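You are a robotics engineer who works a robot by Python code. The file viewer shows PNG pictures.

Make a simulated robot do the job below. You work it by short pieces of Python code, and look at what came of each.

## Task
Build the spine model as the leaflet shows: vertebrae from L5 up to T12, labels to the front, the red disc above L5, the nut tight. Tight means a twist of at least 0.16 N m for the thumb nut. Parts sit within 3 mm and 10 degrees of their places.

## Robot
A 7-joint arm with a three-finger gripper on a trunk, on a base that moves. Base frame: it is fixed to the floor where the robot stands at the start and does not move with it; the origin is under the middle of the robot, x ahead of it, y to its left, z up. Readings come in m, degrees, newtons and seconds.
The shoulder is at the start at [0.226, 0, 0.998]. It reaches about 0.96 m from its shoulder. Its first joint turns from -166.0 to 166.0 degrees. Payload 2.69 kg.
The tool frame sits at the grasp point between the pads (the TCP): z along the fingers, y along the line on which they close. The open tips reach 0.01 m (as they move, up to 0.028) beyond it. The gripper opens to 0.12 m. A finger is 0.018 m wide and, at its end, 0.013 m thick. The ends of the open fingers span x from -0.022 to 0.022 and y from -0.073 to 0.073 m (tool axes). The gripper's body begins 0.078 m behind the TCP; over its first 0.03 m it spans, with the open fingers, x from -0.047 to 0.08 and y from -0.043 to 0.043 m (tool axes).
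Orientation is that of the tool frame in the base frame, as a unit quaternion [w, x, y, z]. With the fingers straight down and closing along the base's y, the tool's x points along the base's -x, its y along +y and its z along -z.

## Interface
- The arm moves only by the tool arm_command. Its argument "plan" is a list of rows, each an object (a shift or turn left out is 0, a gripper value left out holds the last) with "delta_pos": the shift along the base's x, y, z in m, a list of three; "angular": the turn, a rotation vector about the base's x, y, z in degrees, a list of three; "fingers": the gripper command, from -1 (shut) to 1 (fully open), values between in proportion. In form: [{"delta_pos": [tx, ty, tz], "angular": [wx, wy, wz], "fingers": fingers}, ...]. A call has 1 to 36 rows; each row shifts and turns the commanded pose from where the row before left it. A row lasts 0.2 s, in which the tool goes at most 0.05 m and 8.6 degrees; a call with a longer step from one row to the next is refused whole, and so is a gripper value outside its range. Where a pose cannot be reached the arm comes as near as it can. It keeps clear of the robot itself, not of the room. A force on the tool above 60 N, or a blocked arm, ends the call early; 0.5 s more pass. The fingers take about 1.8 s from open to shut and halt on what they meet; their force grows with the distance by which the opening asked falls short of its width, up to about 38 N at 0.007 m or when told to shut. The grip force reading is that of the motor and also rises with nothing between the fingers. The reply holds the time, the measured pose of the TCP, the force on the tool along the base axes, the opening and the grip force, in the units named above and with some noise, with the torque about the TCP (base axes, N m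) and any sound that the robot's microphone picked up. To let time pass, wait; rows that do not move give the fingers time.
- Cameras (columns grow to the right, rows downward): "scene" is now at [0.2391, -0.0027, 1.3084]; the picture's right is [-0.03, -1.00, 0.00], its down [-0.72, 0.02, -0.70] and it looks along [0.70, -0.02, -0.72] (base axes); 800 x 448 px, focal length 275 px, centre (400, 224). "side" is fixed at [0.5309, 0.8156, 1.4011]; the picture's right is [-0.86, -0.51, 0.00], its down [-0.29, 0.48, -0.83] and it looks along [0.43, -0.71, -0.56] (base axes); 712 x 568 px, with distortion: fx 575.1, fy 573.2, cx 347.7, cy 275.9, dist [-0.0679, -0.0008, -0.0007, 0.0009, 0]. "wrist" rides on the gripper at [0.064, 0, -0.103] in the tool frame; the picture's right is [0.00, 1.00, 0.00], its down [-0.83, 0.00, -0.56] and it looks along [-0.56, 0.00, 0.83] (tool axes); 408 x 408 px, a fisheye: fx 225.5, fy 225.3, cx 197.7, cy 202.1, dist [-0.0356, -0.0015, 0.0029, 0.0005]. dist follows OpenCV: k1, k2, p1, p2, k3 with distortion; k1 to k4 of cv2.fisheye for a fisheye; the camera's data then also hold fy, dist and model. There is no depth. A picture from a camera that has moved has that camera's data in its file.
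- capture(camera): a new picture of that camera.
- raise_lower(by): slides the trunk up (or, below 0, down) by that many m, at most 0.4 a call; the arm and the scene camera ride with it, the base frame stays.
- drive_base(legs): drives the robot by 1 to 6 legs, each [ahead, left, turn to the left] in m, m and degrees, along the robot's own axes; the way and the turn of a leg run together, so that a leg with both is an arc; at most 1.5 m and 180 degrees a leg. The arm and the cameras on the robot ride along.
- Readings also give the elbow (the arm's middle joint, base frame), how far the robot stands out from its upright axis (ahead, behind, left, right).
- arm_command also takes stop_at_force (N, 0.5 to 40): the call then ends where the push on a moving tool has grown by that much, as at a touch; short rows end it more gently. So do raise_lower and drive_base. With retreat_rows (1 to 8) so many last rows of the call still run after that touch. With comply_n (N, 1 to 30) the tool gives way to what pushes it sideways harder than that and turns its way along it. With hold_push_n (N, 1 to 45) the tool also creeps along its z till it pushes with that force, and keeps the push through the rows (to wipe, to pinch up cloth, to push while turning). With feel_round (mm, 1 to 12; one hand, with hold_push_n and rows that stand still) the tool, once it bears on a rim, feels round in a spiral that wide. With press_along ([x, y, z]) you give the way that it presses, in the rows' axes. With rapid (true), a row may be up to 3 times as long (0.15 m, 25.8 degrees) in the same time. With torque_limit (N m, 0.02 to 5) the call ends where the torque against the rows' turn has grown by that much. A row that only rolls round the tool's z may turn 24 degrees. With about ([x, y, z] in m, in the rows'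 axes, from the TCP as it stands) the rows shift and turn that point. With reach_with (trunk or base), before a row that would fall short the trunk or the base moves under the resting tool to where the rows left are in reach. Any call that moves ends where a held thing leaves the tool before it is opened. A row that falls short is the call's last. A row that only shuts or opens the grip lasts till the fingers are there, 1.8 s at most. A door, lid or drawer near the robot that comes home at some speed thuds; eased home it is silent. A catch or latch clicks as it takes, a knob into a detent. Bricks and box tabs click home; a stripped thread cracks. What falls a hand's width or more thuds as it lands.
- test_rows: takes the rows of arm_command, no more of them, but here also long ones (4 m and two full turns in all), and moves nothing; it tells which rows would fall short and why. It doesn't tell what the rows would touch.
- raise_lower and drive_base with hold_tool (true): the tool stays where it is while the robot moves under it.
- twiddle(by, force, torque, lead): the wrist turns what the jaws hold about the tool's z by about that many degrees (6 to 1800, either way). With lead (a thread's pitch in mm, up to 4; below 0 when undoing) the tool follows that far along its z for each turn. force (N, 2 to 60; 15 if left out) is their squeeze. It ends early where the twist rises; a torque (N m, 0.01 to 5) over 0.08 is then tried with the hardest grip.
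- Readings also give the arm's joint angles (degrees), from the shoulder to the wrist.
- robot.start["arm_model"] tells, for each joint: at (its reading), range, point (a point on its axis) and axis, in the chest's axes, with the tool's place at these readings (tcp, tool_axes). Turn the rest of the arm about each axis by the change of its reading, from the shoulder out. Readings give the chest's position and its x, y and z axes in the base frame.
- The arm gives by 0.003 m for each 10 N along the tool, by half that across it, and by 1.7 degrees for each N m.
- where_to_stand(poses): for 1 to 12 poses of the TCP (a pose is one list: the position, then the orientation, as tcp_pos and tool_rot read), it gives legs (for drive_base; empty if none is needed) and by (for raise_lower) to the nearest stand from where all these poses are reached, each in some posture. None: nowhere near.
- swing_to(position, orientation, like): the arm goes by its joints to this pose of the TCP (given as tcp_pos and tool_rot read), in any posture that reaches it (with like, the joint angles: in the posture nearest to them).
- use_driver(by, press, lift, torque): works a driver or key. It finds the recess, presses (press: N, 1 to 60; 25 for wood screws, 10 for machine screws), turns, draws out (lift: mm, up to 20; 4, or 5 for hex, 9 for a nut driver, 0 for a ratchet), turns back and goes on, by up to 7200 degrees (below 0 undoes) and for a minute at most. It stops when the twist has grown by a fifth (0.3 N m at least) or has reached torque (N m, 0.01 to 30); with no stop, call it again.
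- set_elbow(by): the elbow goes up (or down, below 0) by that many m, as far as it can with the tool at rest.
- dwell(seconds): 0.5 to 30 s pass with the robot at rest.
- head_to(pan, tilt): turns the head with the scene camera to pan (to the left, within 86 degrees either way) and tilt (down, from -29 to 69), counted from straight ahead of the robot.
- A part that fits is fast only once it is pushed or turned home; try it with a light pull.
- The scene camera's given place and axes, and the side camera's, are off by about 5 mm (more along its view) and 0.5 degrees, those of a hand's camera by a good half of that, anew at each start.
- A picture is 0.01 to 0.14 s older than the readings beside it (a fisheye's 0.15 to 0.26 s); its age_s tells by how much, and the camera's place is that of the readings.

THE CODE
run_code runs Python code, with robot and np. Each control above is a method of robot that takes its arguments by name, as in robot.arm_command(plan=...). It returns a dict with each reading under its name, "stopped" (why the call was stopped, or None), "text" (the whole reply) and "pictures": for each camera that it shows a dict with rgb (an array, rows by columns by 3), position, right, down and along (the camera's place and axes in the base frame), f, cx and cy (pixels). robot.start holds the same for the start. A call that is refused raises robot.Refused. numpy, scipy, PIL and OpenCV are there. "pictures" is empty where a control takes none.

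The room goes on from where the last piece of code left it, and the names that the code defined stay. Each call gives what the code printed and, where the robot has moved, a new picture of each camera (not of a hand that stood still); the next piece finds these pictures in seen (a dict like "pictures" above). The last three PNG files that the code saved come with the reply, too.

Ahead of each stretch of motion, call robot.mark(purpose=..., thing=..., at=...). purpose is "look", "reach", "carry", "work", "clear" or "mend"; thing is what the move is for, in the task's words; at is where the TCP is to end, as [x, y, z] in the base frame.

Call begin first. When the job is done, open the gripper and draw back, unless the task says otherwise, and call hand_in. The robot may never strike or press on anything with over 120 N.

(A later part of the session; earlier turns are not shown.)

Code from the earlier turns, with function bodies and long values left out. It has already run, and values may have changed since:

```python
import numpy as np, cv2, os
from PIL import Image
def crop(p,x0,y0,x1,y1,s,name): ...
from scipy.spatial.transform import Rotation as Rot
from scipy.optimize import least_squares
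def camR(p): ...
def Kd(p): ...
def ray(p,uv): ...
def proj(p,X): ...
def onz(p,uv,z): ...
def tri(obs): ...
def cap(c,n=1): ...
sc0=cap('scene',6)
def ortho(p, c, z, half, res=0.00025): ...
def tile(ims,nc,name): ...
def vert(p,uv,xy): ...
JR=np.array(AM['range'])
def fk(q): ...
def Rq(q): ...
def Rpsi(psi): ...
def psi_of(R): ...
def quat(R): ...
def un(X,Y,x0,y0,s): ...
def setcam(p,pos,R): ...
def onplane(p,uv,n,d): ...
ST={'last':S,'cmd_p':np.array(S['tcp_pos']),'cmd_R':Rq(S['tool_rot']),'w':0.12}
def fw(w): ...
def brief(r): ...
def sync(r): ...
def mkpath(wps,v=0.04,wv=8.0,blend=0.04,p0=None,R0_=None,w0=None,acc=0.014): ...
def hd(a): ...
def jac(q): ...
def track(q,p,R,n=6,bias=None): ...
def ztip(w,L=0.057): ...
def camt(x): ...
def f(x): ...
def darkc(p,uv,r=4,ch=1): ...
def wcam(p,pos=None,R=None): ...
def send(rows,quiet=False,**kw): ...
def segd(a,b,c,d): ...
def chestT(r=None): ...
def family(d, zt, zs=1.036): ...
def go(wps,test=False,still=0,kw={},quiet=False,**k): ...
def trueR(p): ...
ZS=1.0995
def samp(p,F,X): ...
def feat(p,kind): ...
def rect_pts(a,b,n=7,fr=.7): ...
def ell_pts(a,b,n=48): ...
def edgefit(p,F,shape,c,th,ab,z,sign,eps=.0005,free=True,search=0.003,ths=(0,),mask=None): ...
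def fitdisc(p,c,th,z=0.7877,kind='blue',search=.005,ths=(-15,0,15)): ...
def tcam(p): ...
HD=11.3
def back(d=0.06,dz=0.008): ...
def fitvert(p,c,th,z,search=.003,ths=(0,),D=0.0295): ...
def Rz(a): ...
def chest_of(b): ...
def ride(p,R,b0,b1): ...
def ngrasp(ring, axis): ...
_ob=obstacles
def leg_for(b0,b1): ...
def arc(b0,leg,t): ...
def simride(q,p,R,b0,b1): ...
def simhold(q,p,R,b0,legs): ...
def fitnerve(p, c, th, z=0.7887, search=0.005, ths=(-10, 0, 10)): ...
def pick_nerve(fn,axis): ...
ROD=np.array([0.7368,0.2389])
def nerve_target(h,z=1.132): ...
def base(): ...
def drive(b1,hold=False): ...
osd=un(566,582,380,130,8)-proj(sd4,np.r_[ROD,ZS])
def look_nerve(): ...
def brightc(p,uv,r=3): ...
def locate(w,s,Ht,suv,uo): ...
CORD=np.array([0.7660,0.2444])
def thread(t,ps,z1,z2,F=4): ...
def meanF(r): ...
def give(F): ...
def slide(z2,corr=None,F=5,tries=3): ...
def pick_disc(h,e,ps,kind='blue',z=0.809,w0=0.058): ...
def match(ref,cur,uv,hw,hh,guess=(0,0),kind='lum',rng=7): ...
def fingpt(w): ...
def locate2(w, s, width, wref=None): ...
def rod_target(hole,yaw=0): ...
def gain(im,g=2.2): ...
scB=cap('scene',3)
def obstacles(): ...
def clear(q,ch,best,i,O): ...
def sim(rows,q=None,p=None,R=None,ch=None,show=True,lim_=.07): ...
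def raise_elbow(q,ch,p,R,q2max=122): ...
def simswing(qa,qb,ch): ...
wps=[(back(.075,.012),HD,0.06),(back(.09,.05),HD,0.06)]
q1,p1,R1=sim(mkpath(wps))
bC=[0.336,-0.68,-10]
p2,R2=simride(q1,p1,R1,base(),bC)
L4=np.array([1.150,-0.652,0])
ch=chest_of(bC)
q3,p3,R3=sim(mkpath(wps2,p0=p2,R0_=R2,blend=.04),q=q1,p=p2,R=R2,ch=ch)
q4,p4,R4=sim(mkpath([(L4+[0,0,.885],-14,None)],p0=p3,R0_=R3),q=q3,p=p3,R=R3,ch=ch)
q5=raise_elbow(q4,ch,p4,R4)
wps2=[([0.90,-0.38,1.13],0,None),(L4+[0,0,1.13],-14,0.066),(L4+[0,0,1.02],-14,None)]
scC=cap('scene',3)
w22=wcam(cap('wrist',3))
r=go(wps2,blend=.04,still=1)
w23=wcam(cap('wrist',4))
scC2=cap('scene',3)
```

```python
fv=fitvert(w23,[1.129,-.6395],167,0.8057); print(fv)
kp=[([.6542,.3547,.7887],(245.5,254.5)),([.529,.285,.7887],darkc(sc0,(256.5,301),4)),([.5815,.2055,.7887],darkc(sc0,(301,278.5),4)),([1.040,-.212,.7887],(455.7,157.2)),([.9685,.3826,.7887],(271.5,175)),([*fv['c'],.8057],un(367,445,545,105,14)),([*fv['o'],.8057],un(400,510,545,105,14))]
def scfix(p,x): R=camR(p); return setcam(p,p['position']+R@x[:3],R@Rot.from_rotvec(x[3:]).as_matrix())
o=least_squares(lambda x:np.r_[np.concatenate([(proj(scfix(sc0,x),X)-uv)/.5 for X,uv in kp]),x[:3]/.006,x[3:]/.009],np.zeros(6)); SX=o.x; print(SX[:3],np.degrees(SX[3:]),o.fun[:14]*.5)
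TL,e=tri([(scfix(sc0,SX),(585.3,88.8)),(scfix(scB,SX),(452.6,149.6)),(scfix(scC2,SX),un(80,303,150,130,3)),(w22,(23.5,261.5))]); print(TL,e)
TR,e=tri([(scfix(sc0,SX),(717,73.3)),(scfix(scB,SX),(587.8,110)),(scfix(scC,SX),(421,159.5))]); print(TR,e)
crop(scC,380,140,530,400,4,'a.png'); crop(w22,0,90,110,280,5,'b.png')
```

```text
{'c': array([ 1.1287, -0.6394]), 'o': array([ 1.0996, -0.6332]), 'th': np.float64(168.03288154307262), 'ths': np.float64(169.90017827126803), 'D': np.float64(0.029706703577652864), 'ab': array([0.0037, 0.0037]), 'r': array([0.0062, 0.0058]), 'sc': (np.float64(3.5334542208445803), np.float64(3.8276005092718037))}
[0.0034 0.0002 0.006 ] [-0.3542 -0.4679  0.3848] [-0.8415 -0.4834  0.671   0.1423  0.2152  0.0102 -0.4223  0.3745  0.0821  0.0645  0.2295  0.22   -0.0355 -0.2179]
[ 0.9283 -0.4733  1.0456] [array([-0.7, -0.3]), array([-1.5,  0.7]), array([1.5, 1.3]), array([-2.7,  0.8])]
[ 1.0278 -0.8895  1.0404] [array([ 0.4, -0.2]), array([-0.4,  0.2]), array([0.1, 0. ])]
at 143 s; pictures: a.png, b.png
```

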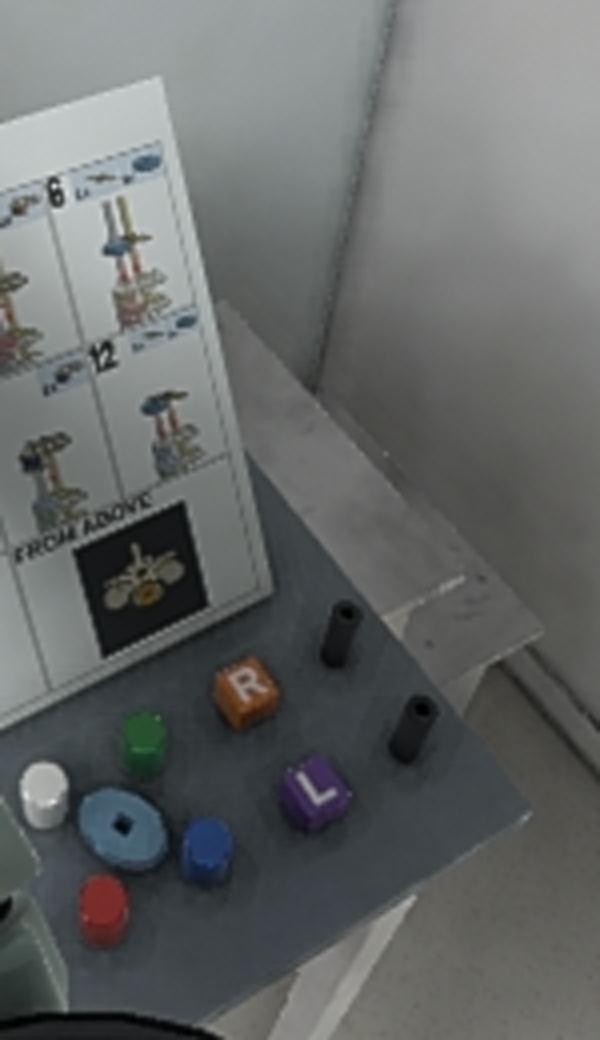

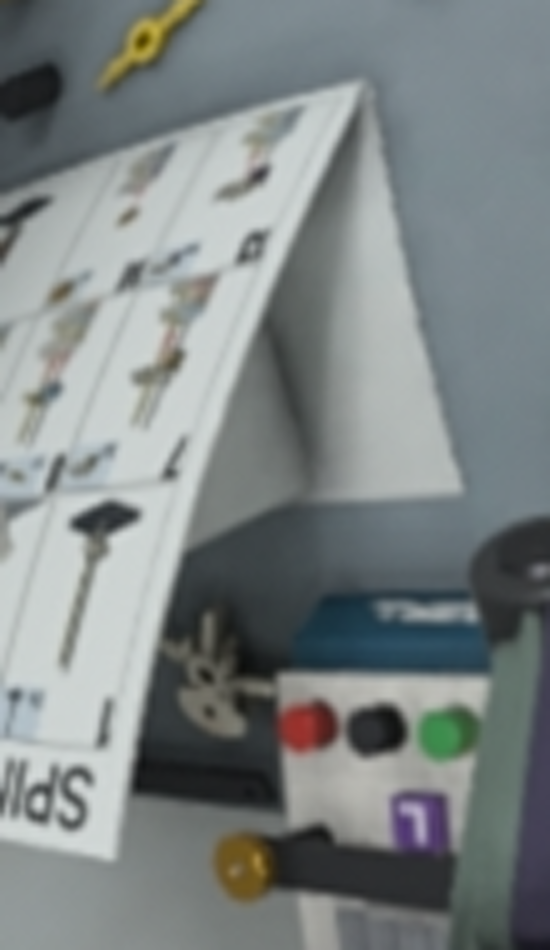

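```python
_ob2=obstacles
def obstacles():
    o=_ob2(); TL,TR,BL,BR=np.array([[.927,-.473,1.053],[1.026,-.887,1.053],[.783,-.512,.78],[.878,-.922,.78]])
    o['leaf']=[(TL+(BL-TL)*t,TR+(BR-TR)*t,.001) for t in np.linspace(0,1,9)]+[(TL,BL,.001)]
    return o
ch=chestT(); qa=np.array(ST['last']['joint angles'],float); ps=fv['th']-180
for zh in (.885,.865):
    hv=np.r_[fv['c'],zh]
    q4,p4,R4=sim(mkpath([(hv,ps,None)]),show=False)
    q5=raise_elbow(q4,ch,p4,R4,123); print(q5); simswing(qa,q5,ch)
    sim(mkpath([(np.r_[fv['c'],.821],ps,None)],p0=p4,R0_=R4),q=q5,p=p4,R=R4,ch=ch);
```

```text
[  19.2321  122.4779 -117.5523   83.2681  -52.2562   71.0613 -128.6208]
swing {'palm-panel': (0.062, 9), 'fing-panel': (0.039, 8)}
[[ 1.149 -0.633  0.998  1.231]
 [ 1.143 -0.62   0.956  1.277]
 [ 1.135 -0.625  0.912  0.544]]
sim: q [  18.  118. -121.   85.  -56.   65. -127.] elbow [ 0.8578 -0.8394  1.1886] lim 2 {'elbow-leaf': (0.053, 3), 'fore-leaf': (0.033, 3), 'wrist-panel': (0.062, 3), 'palm-panel': (0.051, 3), 'fing-panel': (0.046, 0), 'cam-panel': (0.06, 2)}
[  17.8232  122.6018 -121.2464   83.9397  -51.0651   67.8123 -129.1244]
swing {'fore-leaf': (0.065, 10), 'wrist-panel': (0.069, 9), 'palm-panel': (0.055, 9), 'fing-panel': (0.031, 7), 'cam-panel': (0.06, 9)}
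[[ 1.15  -0.63   0.993  1.237]
 [ 1.144 -0.615  0.945  1.207]
 [ 1.135 -0.622  0.895  0.473]]
sim: q [  17.  119. -124.   85.  -54.   64. -128.] elbow [ 0.8567 -0.8328  1.196 ] lim 2 {'elbow-leaf': (0.059, 2), 'fore-leaf': (0.036, 2), 'wrist-panel': (0.062, 2), 'palm-panel': (0.051, 2), 'fing-panel': (0.046, 0), 'cam-panel': (0.06, 1)}
at 143 s; pictures: none, as the robot has not moved
```

```python
hv=np.r_[fv['c'],.875]
q4,p4,R4=sim(mkpath([(hv,ps,None)]),show=False); q5=raise_elbow(q4,ch,p4,R4,123)
r=robot.swing_to(position=[float(x) for x in hv],orientation=[float(x) for x in quat(Rpsi(ps))],like=[float(x) for x in q5]); ST['last']=r; brief(r)
ST['cmd_p']=hv.copy(); ST['cmd_R']=Rpsi(ps)
w24=wcam(cap('wrist',4)); s24=cap('side',2)
fv2=fitvert(w24,fv['c'],fv['th'],0.8057,search=.005); print(fv2)
sim(mkpath([(np.r_[fv2['c'],.821],ps,None)]))
Image.fromarray(gain(ortho(w24,fv2['c'],0.8057,0.06,0.00015),1.3)).save('a.png'); crop(s24,380,0,712,180,4,'b.png')
```

```text
t 144.8 tcp [1.1289, -0.6395, 0.8775] psi -11.71 tilt [ 0.23 -0.02] F [-0.1, 0.5, -0.2] M [0.0, -0.01, -0.01] w 0.0652 gf 0.2 stopped None
   q [21.5, 117.1, -110.8, 83.5, -59.8, 74.7, -125.3] elbow [0.8491, -0.8548, 1.1882] base [0.3324, -0.6754, -9.8] chestz 1.0369
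{'c': array([ 1.1284, -0.638 ]), 'o': array([ 1.0997, -0.6321]), 'th': np.float64(168.3061180468692), 'ths': np.float64(167.996794411628), 'D': np.float64(0.02928715834760865), 'ab': array([0.0043, 0.0042]), 'r': array([0.0066, 0.0065]), 'sc': (np.float64(4.587264316548521), np.float64(4.8437581255397575))}
sim: q [  21.  113. -114.   85.  -63.   70. -124.] elbow [ 0.861  -0.8565  1.1643] lim 8 {'elbow-leaf': (0.037, 2), 'fore-leaf': (0.022, 2), 'wrist-panel': (0.061, 2), 'palm-panel': (0.049, 2), 'fing-panel': (0.045, 1), 'cam-panel': (0.059, 1)}
at 145 s; pictures: scene, wrist, side, a.png, b.png
```

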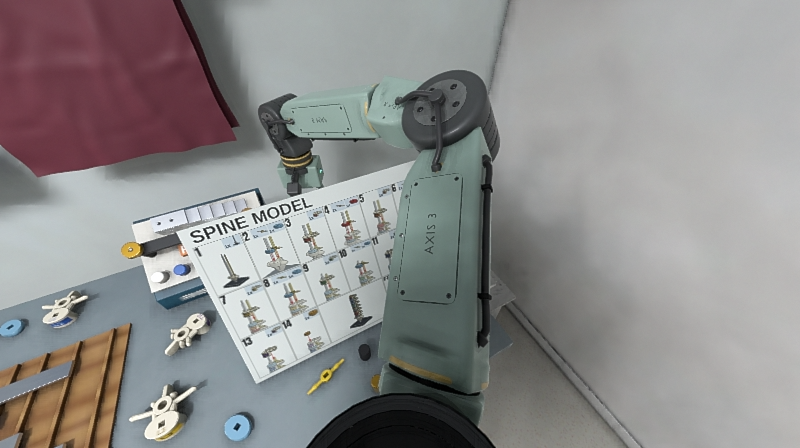

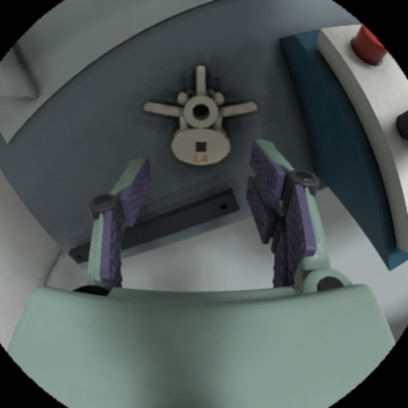

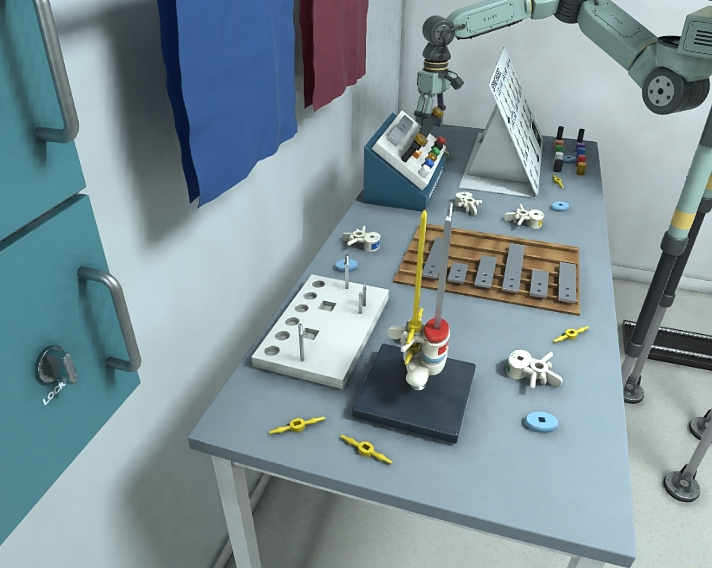

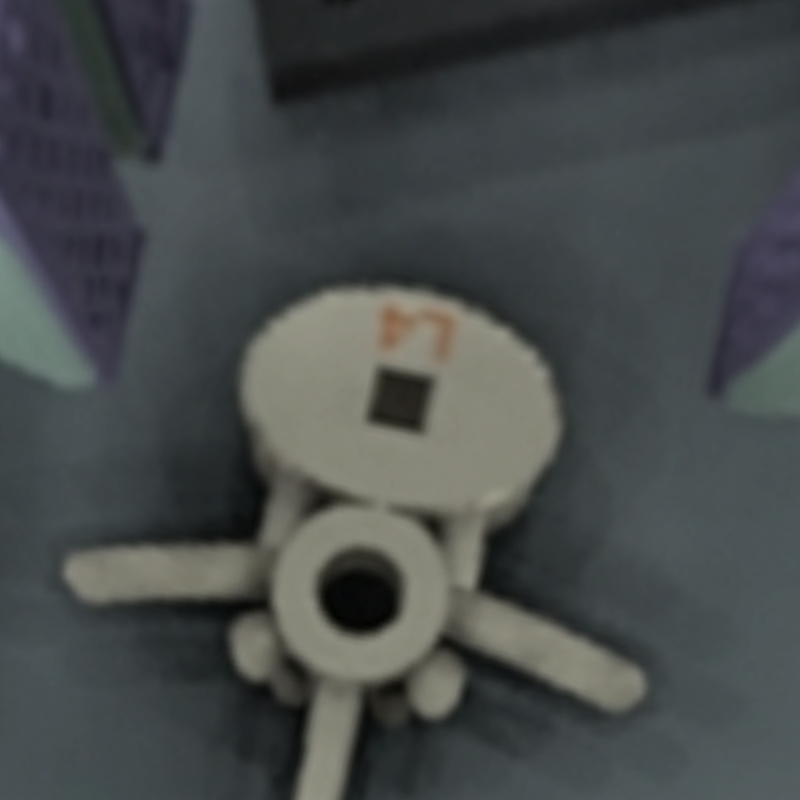

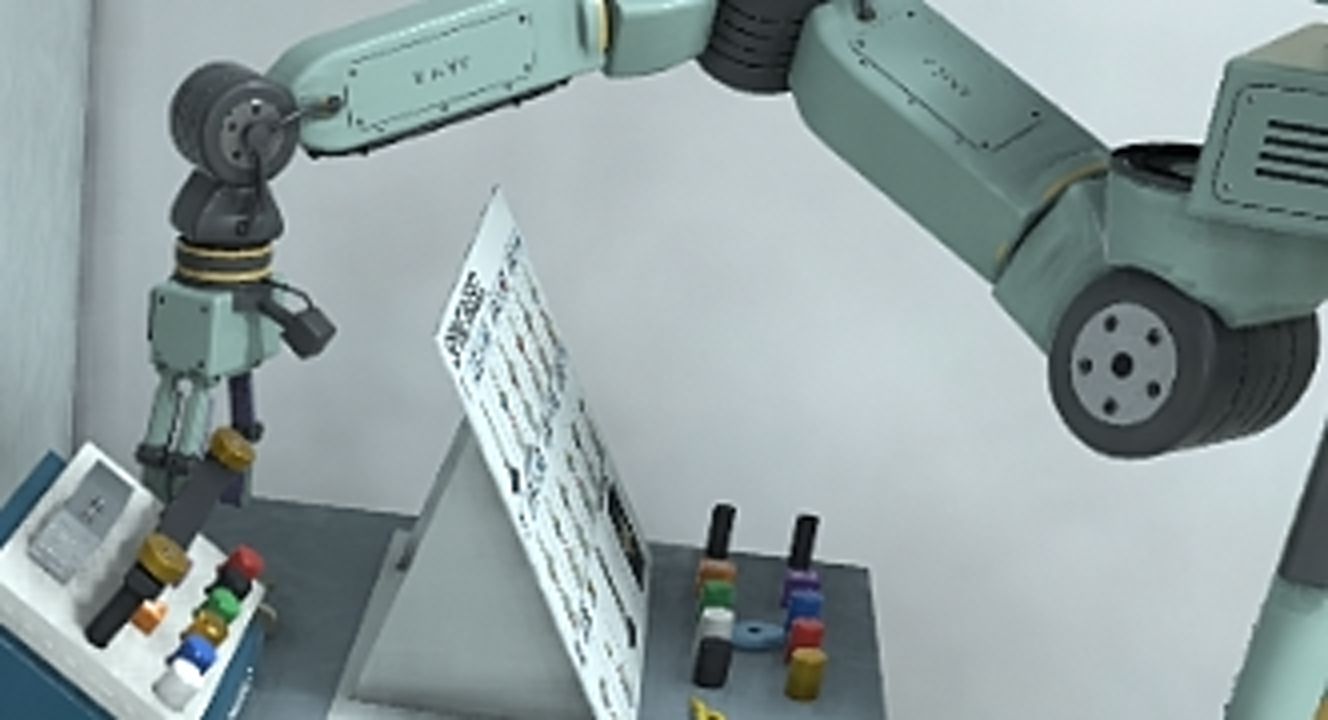

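```python
def pick_vert(fv,name,width,rev=False,z=0.820,zt=0.0143,opening=None):
    ps=fv['th']-(180 if rev else 0); g=np.r_[fv['c'],z]; wo=width+0.012 if opening is None else opening
    robot.mark(purpose='reach',thing='vertebra '+name,at=[float(x) for x in g])
    rows=mkpath([(g+[0,0,.03],ps,wo+.001),(g,ps,wo)],v=0.02,blend=.015,acc=.008)+[{'delta_pos':[0,0,0]},{'fingers':fw(width-0.0055)},{'delta_pos':[0,0,0]},{'delta_pos':[0,0,0]}]
    assert 'every row' in robot.test_rows(plan=rows)['text']
    r=send(rows); w=cap('wrist',4)
    h=fitvert(tcam(w),[0,0],0 if rev else 180,zt); print(h)
    crop(gain(w['rgb'],1.2),110,60,290,260,5,'a.png'); return h,w
hv4,w25=pick_vert(fv2,'L4',0.050,rev=True)
s=cap('side',2); crop(s,380,0,712,180,4,'b.png')
```

```text
t 147.6 tcp [1.1281, -0.6367, 0.8248] psi -11.71 tilt [-0.01 -0.11] F [0.2, -1.0, 2.5] M [-0.06, 0.03, -0.03] w 0.0488 gf 17.3 stopped None
   q [22.8, 107.2, -106.4, 84.6, -70.8, 76.1, -121.2] elbow [0.8652, -0.8704, 1.1331] base [0.3324, -0.6754, -9.8] chestz 1.0377
    ['mean force: [-0.16, -0.1, 0.03]', "joints allow a turn about the tool's z of: [300.0, -50.0]"]
   cmd [ 1.1284 -0.638   0.82  ] -11.69 read-cmd [-0.3  1.3  4.8]
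{'c': array([0.0015, 0.0004]), 'o': array([0.0302, 0.0001]), 'th': np.float64(-0.6082467903488921), 'ths': np.float64(-0.09527441179171482), 'D': np.float64(0.02864818617946306), 'ab': array([0.0042, 0.0041]), 'r': array([0.0065, 0.0064]), 'sc': (np.float64(4.536672379139582), np.float64(4.943815623344803))}
at 148 s; pictures: scene, wrist, side, a.png, b.png
```

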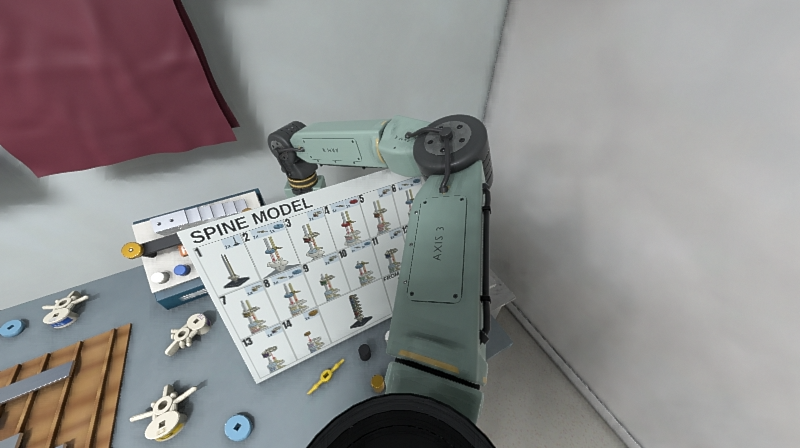

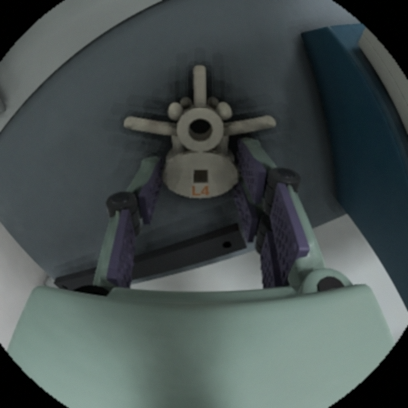

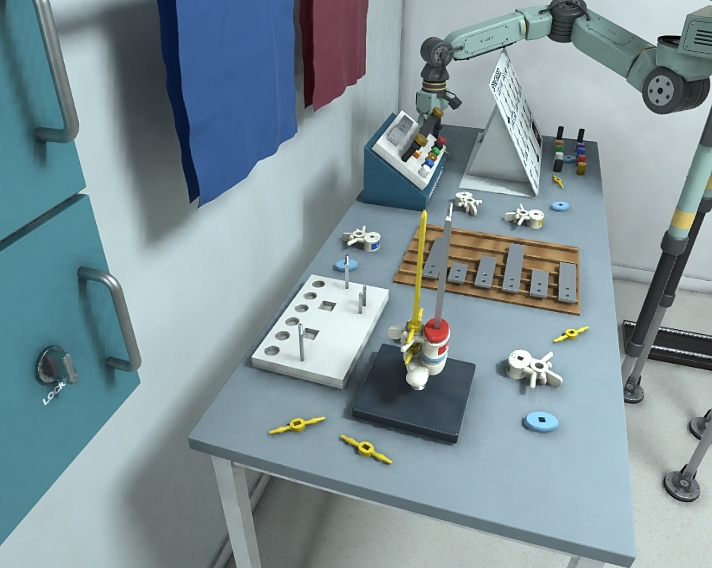

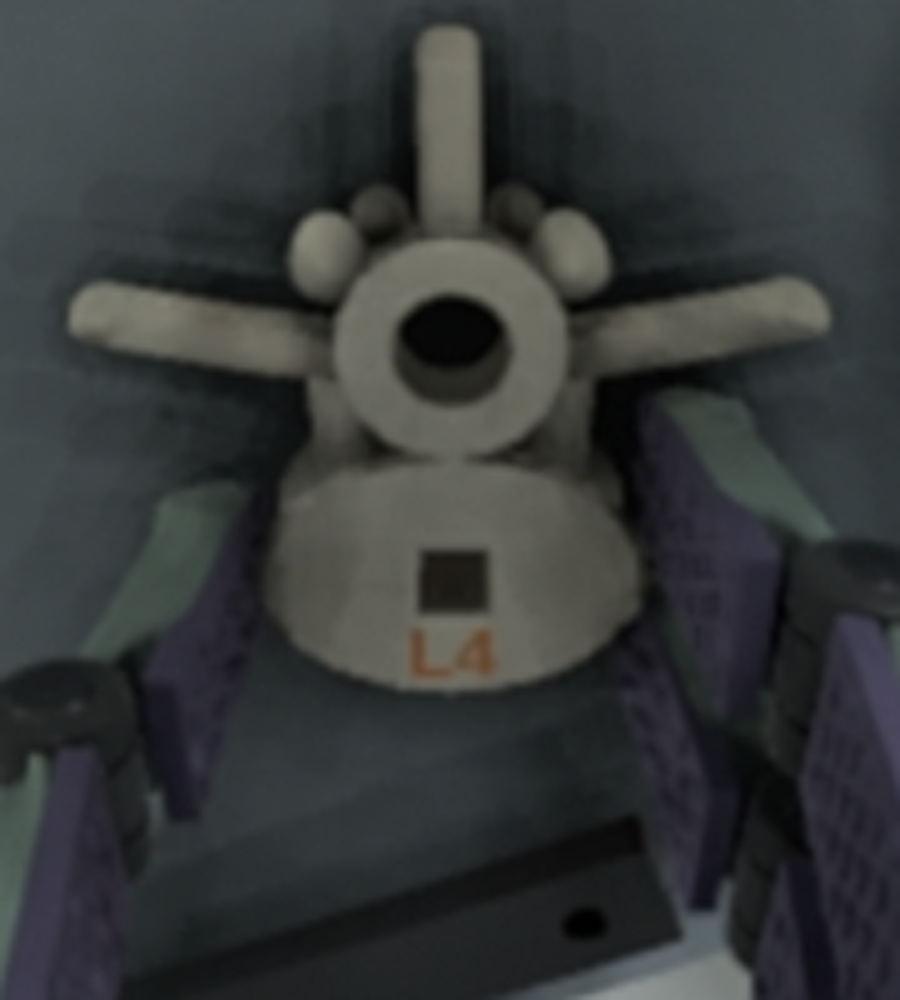

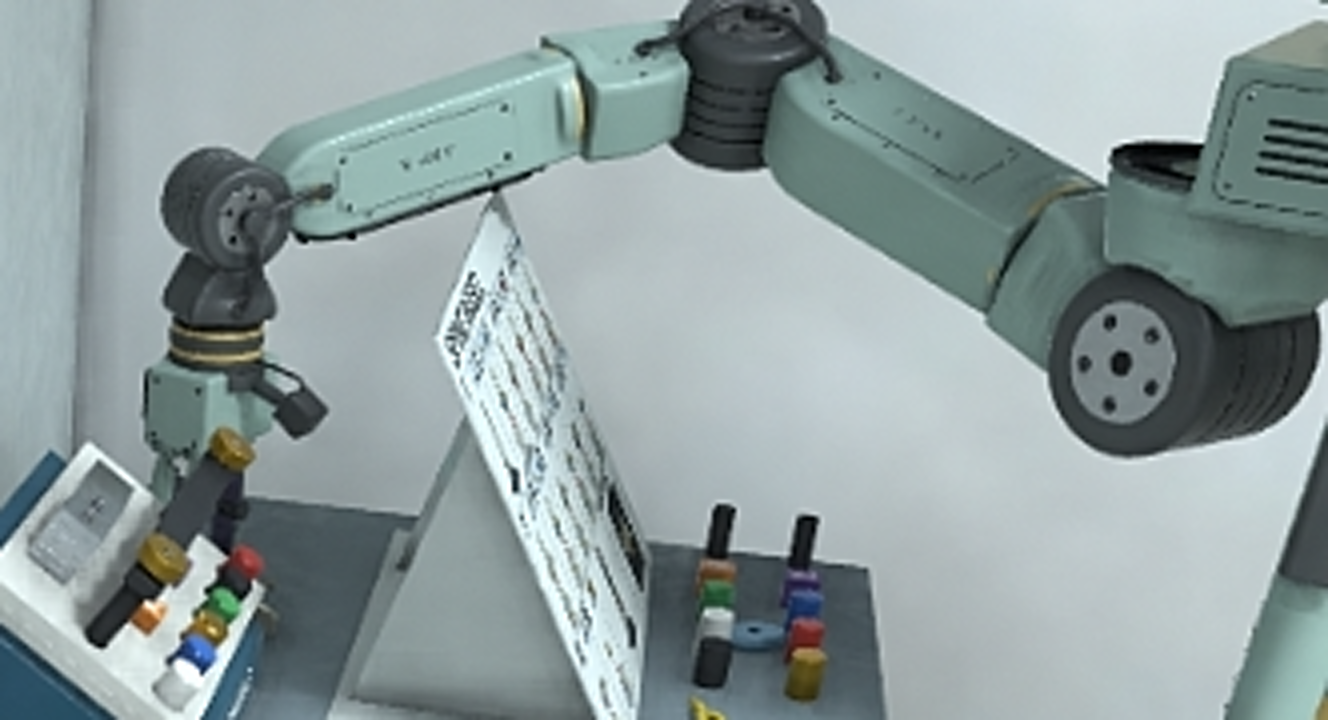

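```python
zt4=0.0178; zb=zt4+0.026
ST['cmd_p'][2]+=0.003
bB=[0.226,-0.20,-9.8]
hov=np.r_[ROD,ZS+zb+0.008]+0.055*hd(HD-90); PSR=HD-180
pt_,Rt_=ride(hov,Rpsi(PSR),bB,base()); print(pt_,psi_of(Rt_))
p=ST['cmd_p']
wps=[([p[0],p[1],1.135],-25,None),([1.00,-0.47,1.148],-95,None),(pt_,psi_of(Rt_),None)]
go(wps,test=True,blend=.05)
```

```text
[ 0.854  -0.2904  1.1513] -168.7
28 every row is in reach
sim: q [-21. 124. -78.  72. -60. 110.  81.] elbow [ 0.8361 -0.6229  1.2454] lim 0 {'elbow-leaf': (0.026, 0), 'fore-leaf': (0.017, 0), 'wrist-panel': (0.062, 0), 'palm-panel': (0.055, 0), 'fing-leaf': (0.063, 18), 'fing-panel': (0.045, 0), 'cam-panel': (0.058, 0)}
at 148 s; pictures: scene, wrist, side
```

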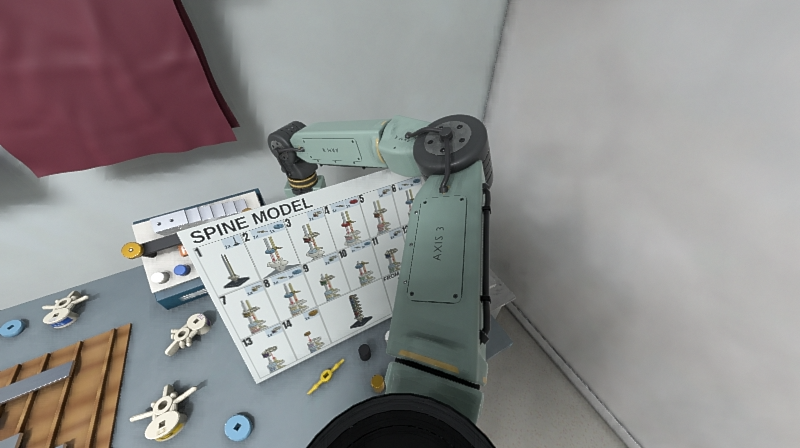

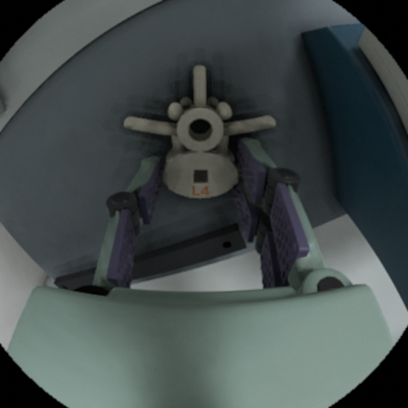

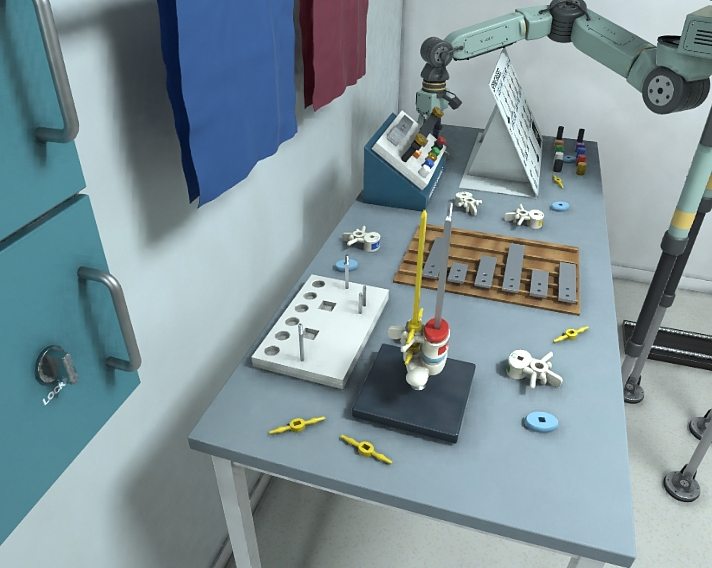

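```python
robot.mark(purpose='carry',thing='vertebra L4',at=[float(ROD[0]),float(ROD[1]),1.029])
r=go(wps,blend=.05)
rc0=np.array(r['tcp_pos'])-ST['cmd_p']
r=drive(bB); ST['cmd_p'][:2]=np.array(r['tcp_pos'])[:2]
w26=wcam(cap('wrist',4)); s26=cap('side',4)
h=fitvert(tcam(w26),[0,0],0,zt4); print(h)
print('stud',proj(w26,np.r_[ROD,ZS]),'cord',proj(w26,np.r_[CORD,1.084]))
for k in 'co': print(k,proj(s26,w26['tp']+w26['tR']@np.r_[h[k],zt4])+osd)
crop(w26,90,60,290,240,5,'a.png'); crop(s26,410,120,500,230,9,'b.png')
```

```text
t 153.6 tcp [0.8536, -0.2888, 1.1504] psi -168.52 tilt [-0.01  0.11] F [-0.7, 0.3, -0.2] M [0.02, 0.0, 0.02] w 0.0488 gf 18.0 stopped None
   q [-21.4, 123.8, -77.5, 71.5, -60.0, 110.3, 80.8] elbow [0.8365, -0.6236, 1.2447] base [0.3324, -0.6754, -9.8] chestz 1.0377
    ["joints allow a turn about the tool's z of: [90.0, -250.0]"]
   cmd [ 0.854  -0.2904  1.1513] -168.70 read-cmd [-0.4  1.6 -0.9]
t 157.6 tcp [0.7467, 0.1929, 1.1501] psi -168.75 tilt [0. 0.] F [0.1, -1.2, -1.0] M [0.0, 0.01, 0.0] w 0.0488 gf 18.1 stopped None
   q [-21.2, 123.8, -77.5, 71.6, -59.9, 110.3, 81.1] elbow [0.7276, -0.1422, 1.2466] base [0.2281, -0.1952, -10.0] chestz 1.0382
   cmd [0.751  0.1879 1.1513] -168.90 read-cmd [-4.3  5.  -1.2]
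{'c': array([-0.0002,  0.0004]), 'o': array([0.0292, 0.0001]), 'th': np.float64(-0.6100401600409712), 'ths': np.float64(-0.861716617794684), 'D': np.float64(0.02939003294835926), 'ab': array([0.0041, 0.0043]), 'r': array([0.0068, 0.0067]), 'sc': (np.float64(8.515037688205924), np.float64(8.10932526076274))}
stud [138.0614 157.2504] cord [139.5033 115.7294]
c [460.2124 160.0456]
o [436.0557 156.8686]
at 158 s; pictures: scene, wrist, side, a.png, b.png
```

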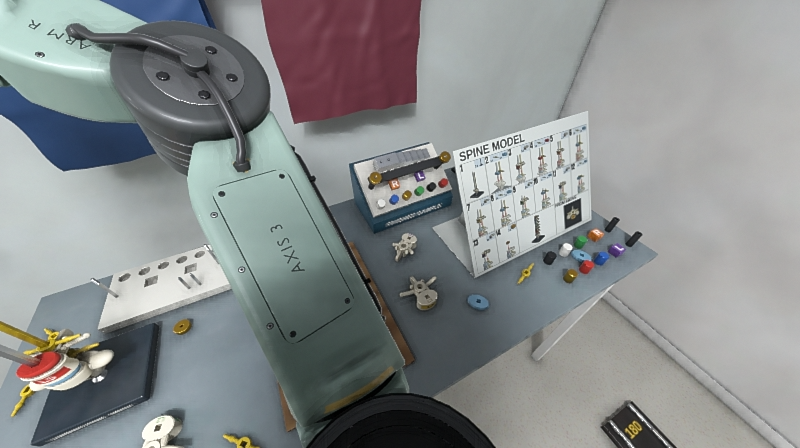

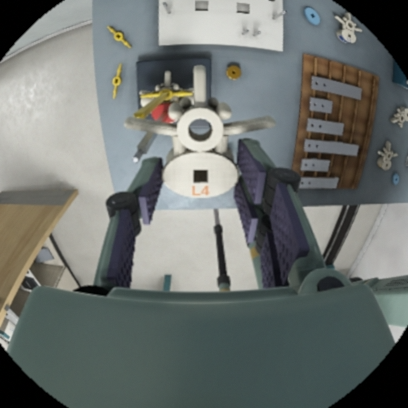

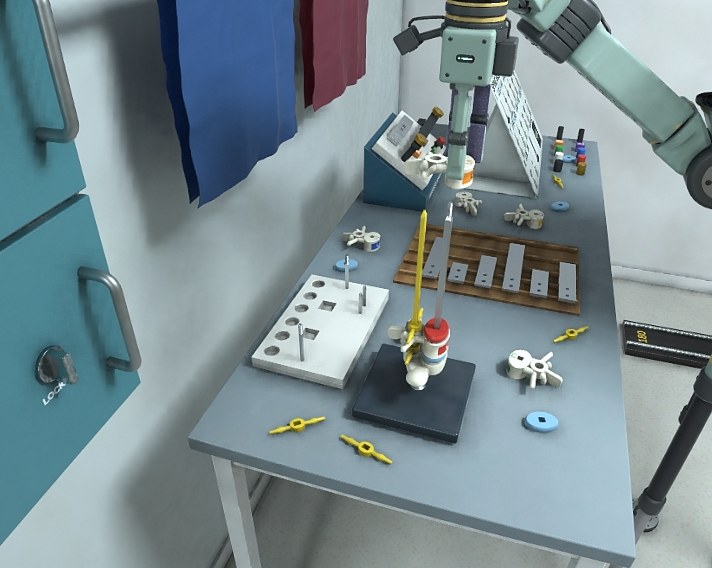

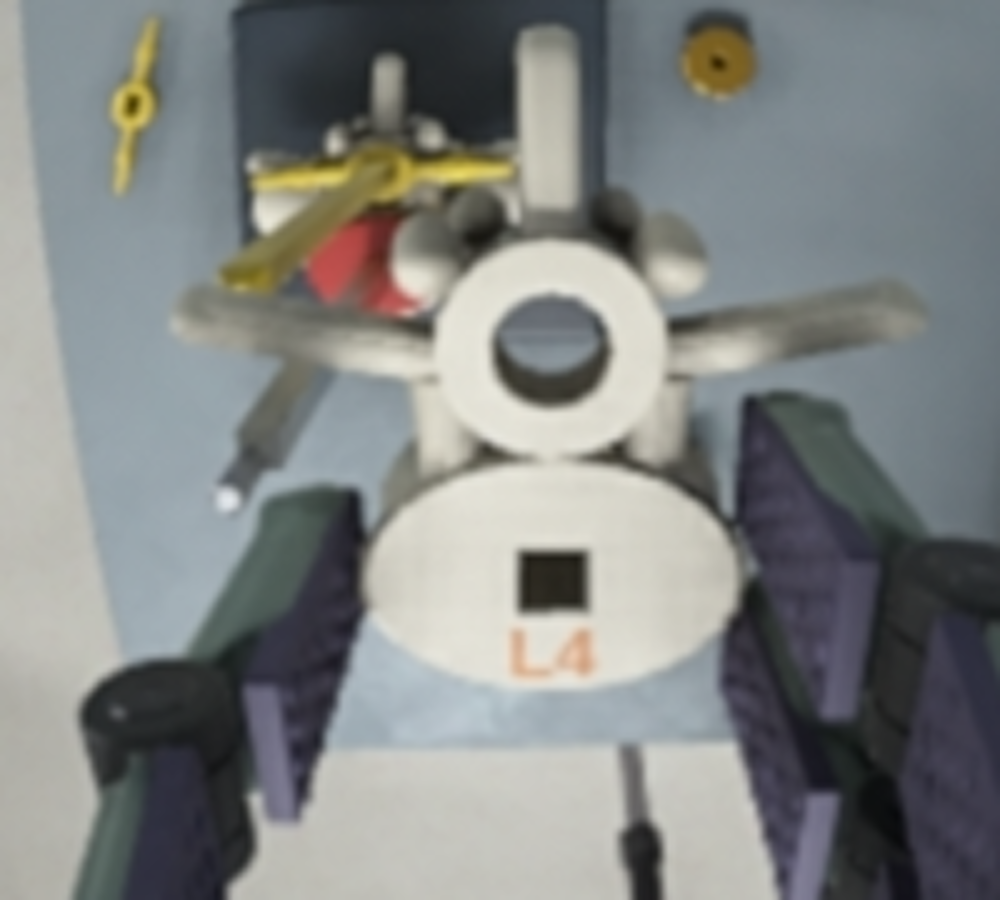

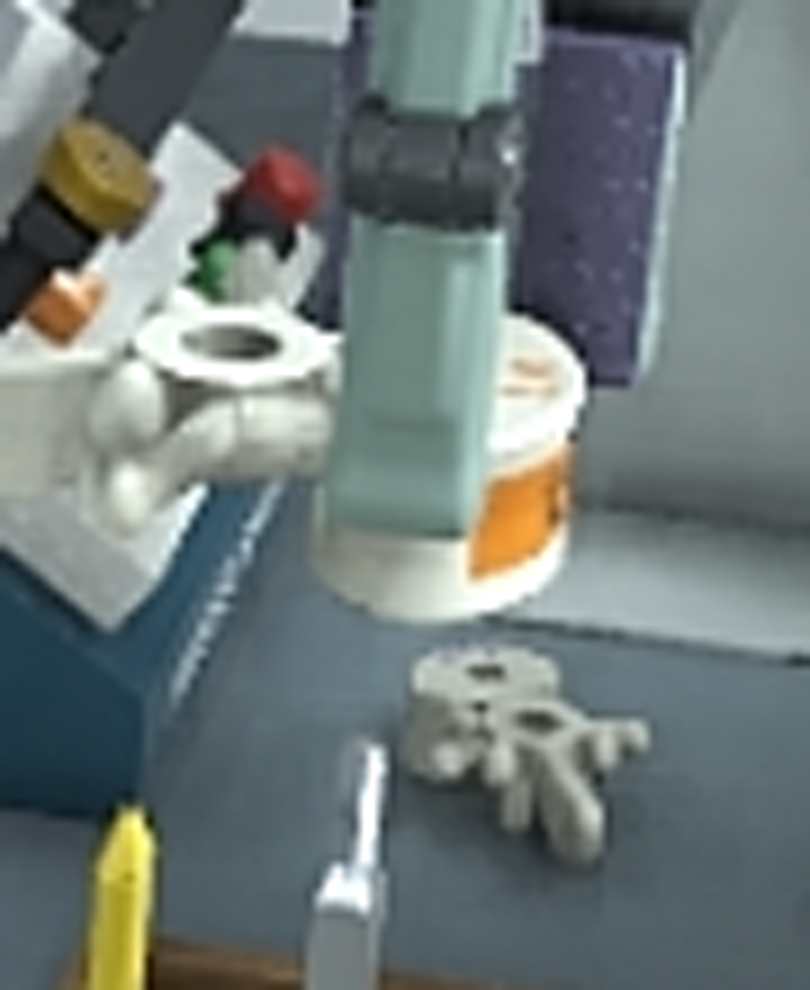

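```python
suv=brightc(w26,(135.2,159.0),3); uo=darkc(s26,(435.3,157.6),6); print(suv,uo)
d=locate(w26,s26,np.r_[h['o'],zt4],suv,un(232,342,410,120,9))
print('cord pred',proj(w26,np.r_[CORD,1.084]-d))
crop(w26,120,100,170,175,12,'a.png')
```

```text
[134.8491 159.7125] [435.8336 157.2023]
offset mm [ 1.5975 -1.9888 -1.9126] res [ 0.0118  0.0217  0.0378 -0.0103]
cord pred [136.2847 117.874 ]
at 158 s; pictures: a.png
```

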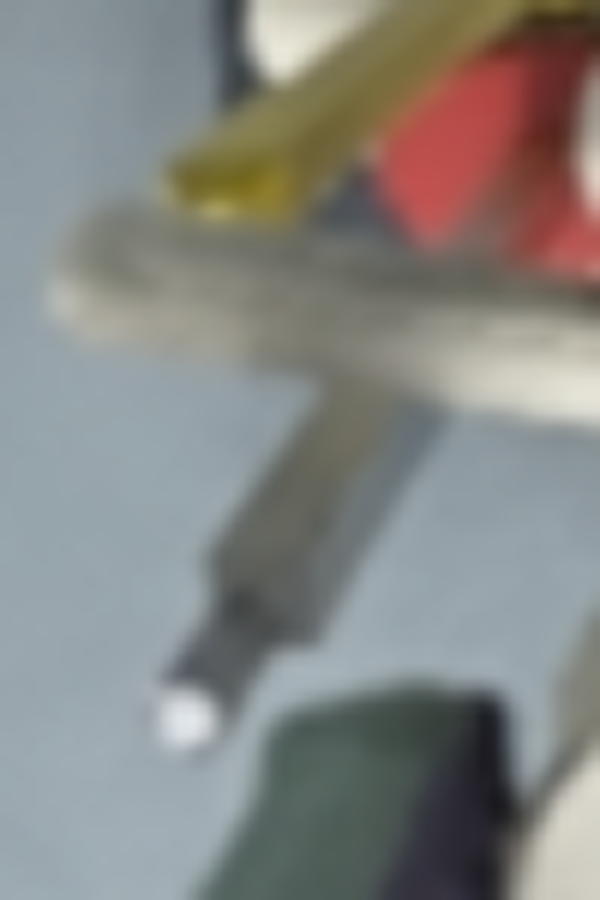

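```python
ST['cmd_p']=ST['cmd_p']+d
def vert_target(h):
    ps=HD-180+h['th']; return np.r_[ROD,0]-Rpsi(ps)@np.r_[h['c'],0],ps
t,ps=vert_target(h); zA=ZS+zb
r=go([([t[0],t[1],zA+.007],ps,None)],v=0.02,acc=.008,quiet=True)
r=thread(t,ps,zA+.002,zA-.050,F=4)
ok=slide(1.029) if not r['stopped'] else False
print(ok)
s=cap('side',2); crop(s,380,180,480,380,5,'a.png')
```

```text
t 161.8 tcp [0.7357, 0.241, 1.0956] psi -169.22 tilt [-0.1  -0.12] F [1.7, 0.1, -1.6] M [-0.02, -0.04, -0.02] w 0.0488 gf 18.6 stopped None
   q [-27.9, 119.9, -83.0, 70.9, -63.1, 105.4, 83.7] elbow [0.7325, -0.1018, 1.2226] base [0.2281, -0.1953, -10.0] chestz 1.0382
    ['mean force: [0.42, -0.25, -0.67]', "joints allow a turn about the tool's z of: [90.0, -260.0]"]
   cmd [0.7369 0.2393 1.0933] -169.31 read-cmd [-1.2  1.7  2.3]
corr [0. 0. 0.]
t 165.2 tcp [0.7355, 0.2408, 1.0331] psi -169.22 tilt [-0.22 -0.14] F [-0.6, 0.4, -0.6] M [-0.04, -0.03, -0.01] w 0.0488 gf 17.7 stopped None
   q [-25.1, 115.7, -85.2, 79.1, -65.3, 99.0, 86.7] elbow [0.7523, -0.1153, 1.1953] base [0.2281, -0.1953, -10.0] chestz 1.0382
    ['mean force: [-0.17, -0.27, -0.76]', "joints allow a turn about the tool's z of: [90.0, -260.0]"]
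   cmd [0.7369 0.2393 1.029 ] -169.31 read-cmd [-1.4  1.5  4.1]
True
at 165 s; pictures: scene, wrist, side, a.png
```

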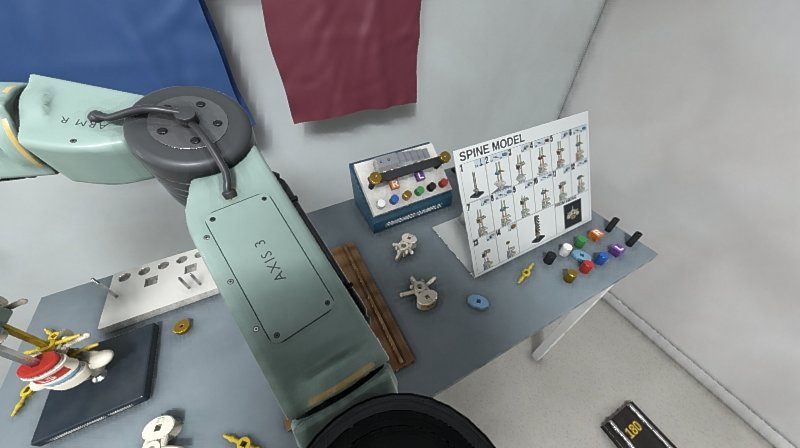

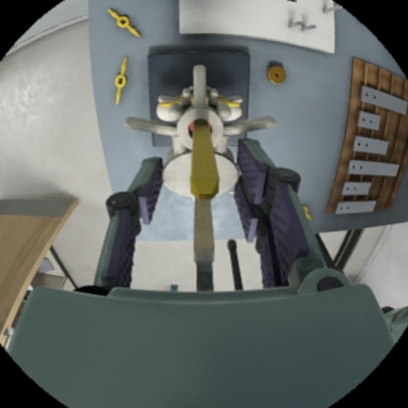

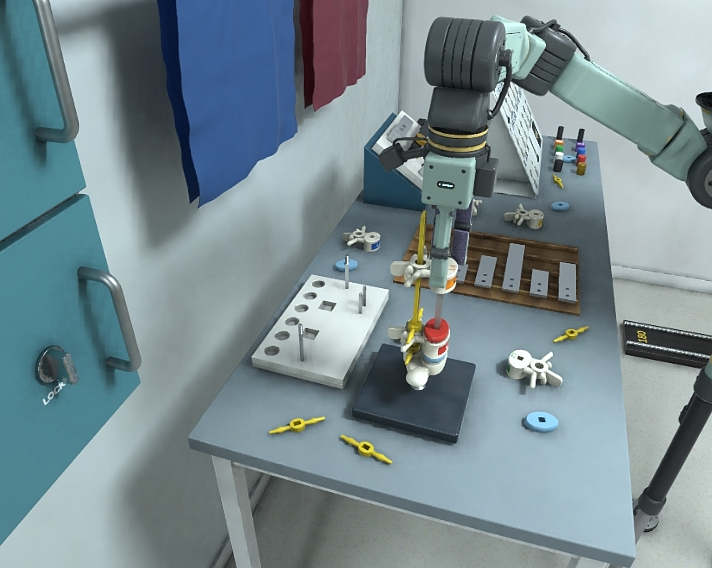

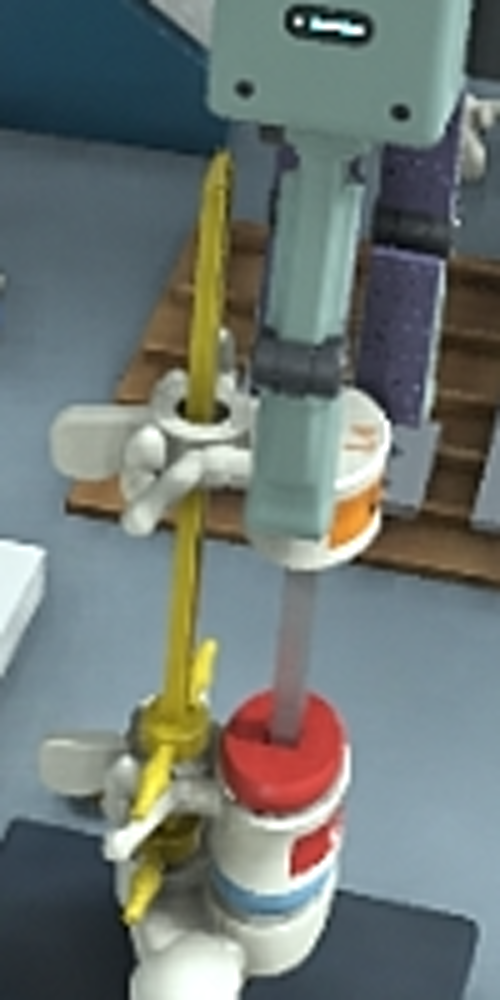

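```python
robot.mark(purpose='clear',thing='vertebra L4',at=[0.66,0.22,1.05])
r=send([{'fingers':fw(0.062)},{'delta_pos':[0,0,0]},{'delta_pos':[0,0,0]}])
s=cap('side',3); crop(s,385,260,475,390,6,'a.png')
scB=scfix(cap('scene',4),SX); c2=scfix(scC2,SX); c1=scfix(scC,SX)
for nm,p in (('scC',c2),('w22',w22),('scB',scB)):
    print(nm,'n6',fitnerve(p,[.757,-.625],-55,search=.015,ths=(-20,-10,0,10,20)))
    print(nm,'d3',fitdisc(p,[.72,-.488],90,z=.7887,search=.012,ths=(-30,0,30)))
tile([ortho(p,[.76,-.50],0.7887,0.2,0.0006) for p in (c2,w22)],2,'b.png')
Image.fromarray(gain(ortho(c1,[.78,-.81],0.7887,0.1,0.00025),1.4)).save('c.png')
```

```text
t 166.4 tcp [0.7355, 0.2408, 1.0331] psi -169.22 tilt [-0.22 -0.14] F [-0.3, -0.8, -0.7] M [-0.02, -0.03, 0.02] w 0.0626 gf 0.1 stopped None
   q [-25.1, 115.7, -85.2, 79.1, -65.3, 99.0, 86.7] elbow [0.7523, -0.1153, 1.1953] base [0.2281, -0.1953, -10.0] chestz 1.0382
    ['mean force: [0.08, 0.12, 0.2]', "joints allow a turn about the tool's z of: [90.0, -260.0]"]
   cmd [0.7369 0.2393 1.029 ] -169.31 read-cmd [-1.4  1.5  4.1]
scC n6 {'c': array([ 0.7597, -0.6295]), 'th': np.float64(-58.981677656650504), 'ab': array([0.0047, 0.0031]), 'score': np.float64(5.915075636534179), 'tha': np.float64(-58.038496585559386), 'off': np.float64(-0.00013355890883578087), 'n': 24}
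scC d3 ({'c': array([ 0.7184, -0.4821]), 'th': np.float64(53.05387586784605), 'ab': array([0.0042, 0.0043]), 'score': np.float64(7.326416061732919)}, {'c': array([ 0.7178, -0.4817]), 'th': np.float64(50.86227321163463), 'ab': array([0.0236, 0.0162]), 'score': np.float64(3.5120122909952123)})
w22 n6 {'c': array([ 0.7624, -0.6278]), 'th': np.float64(-60.807174394570524), 'ab': array([0.0044, 0.0026]), 'score': np.float64(2.675345649117566), 'tha': np.float64(-58.75787324560897), 'off': np.float64(-0.00016106658013181235), 'n': 22}
w22 d3 ({'c': array([ 0.7215, -0.4834]), 'th': np.float64(53.54799255900217), 'ab': array([0.0036, 0.0034]), 'score': np.float64(3.469213773959101)}, {'c': array([ 0.7216, -0.4832]), 'th': np.float64(58.014934227906295), 'ab': array([0.0229, 0.0168]), 'score': np.float64(2.3230696527202146)})
scB n6 {'c': array([ 0.7616, -0.6324]), 'th': np.float64(-60.95464123040554), 'ab': array([0.0048, 0.0031]), 'score': np.float64(3.864166343436945), 'tha': np.float64(-58.12539928187801), 'off': np.float64(-0.0001773210946638786), 'n': 24}
scB d3 ({'c': array([ 0.7205, -0.4873]), 'th': np.float64(54.855677391061604), 'ab': array([0.0043, 0.0044]), 'score': np.float64(3.5436726876822147)}, {'c': array([ 0.7204, -0.4867]), 'th': np.float64(57.18490221606474), 'ab': array([0.0232, 0.0174]), 'score': np.float64(1.865728647041139)})
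at 166 s; pictures: scene, wrist, side, a.png, b.png, c.png
```

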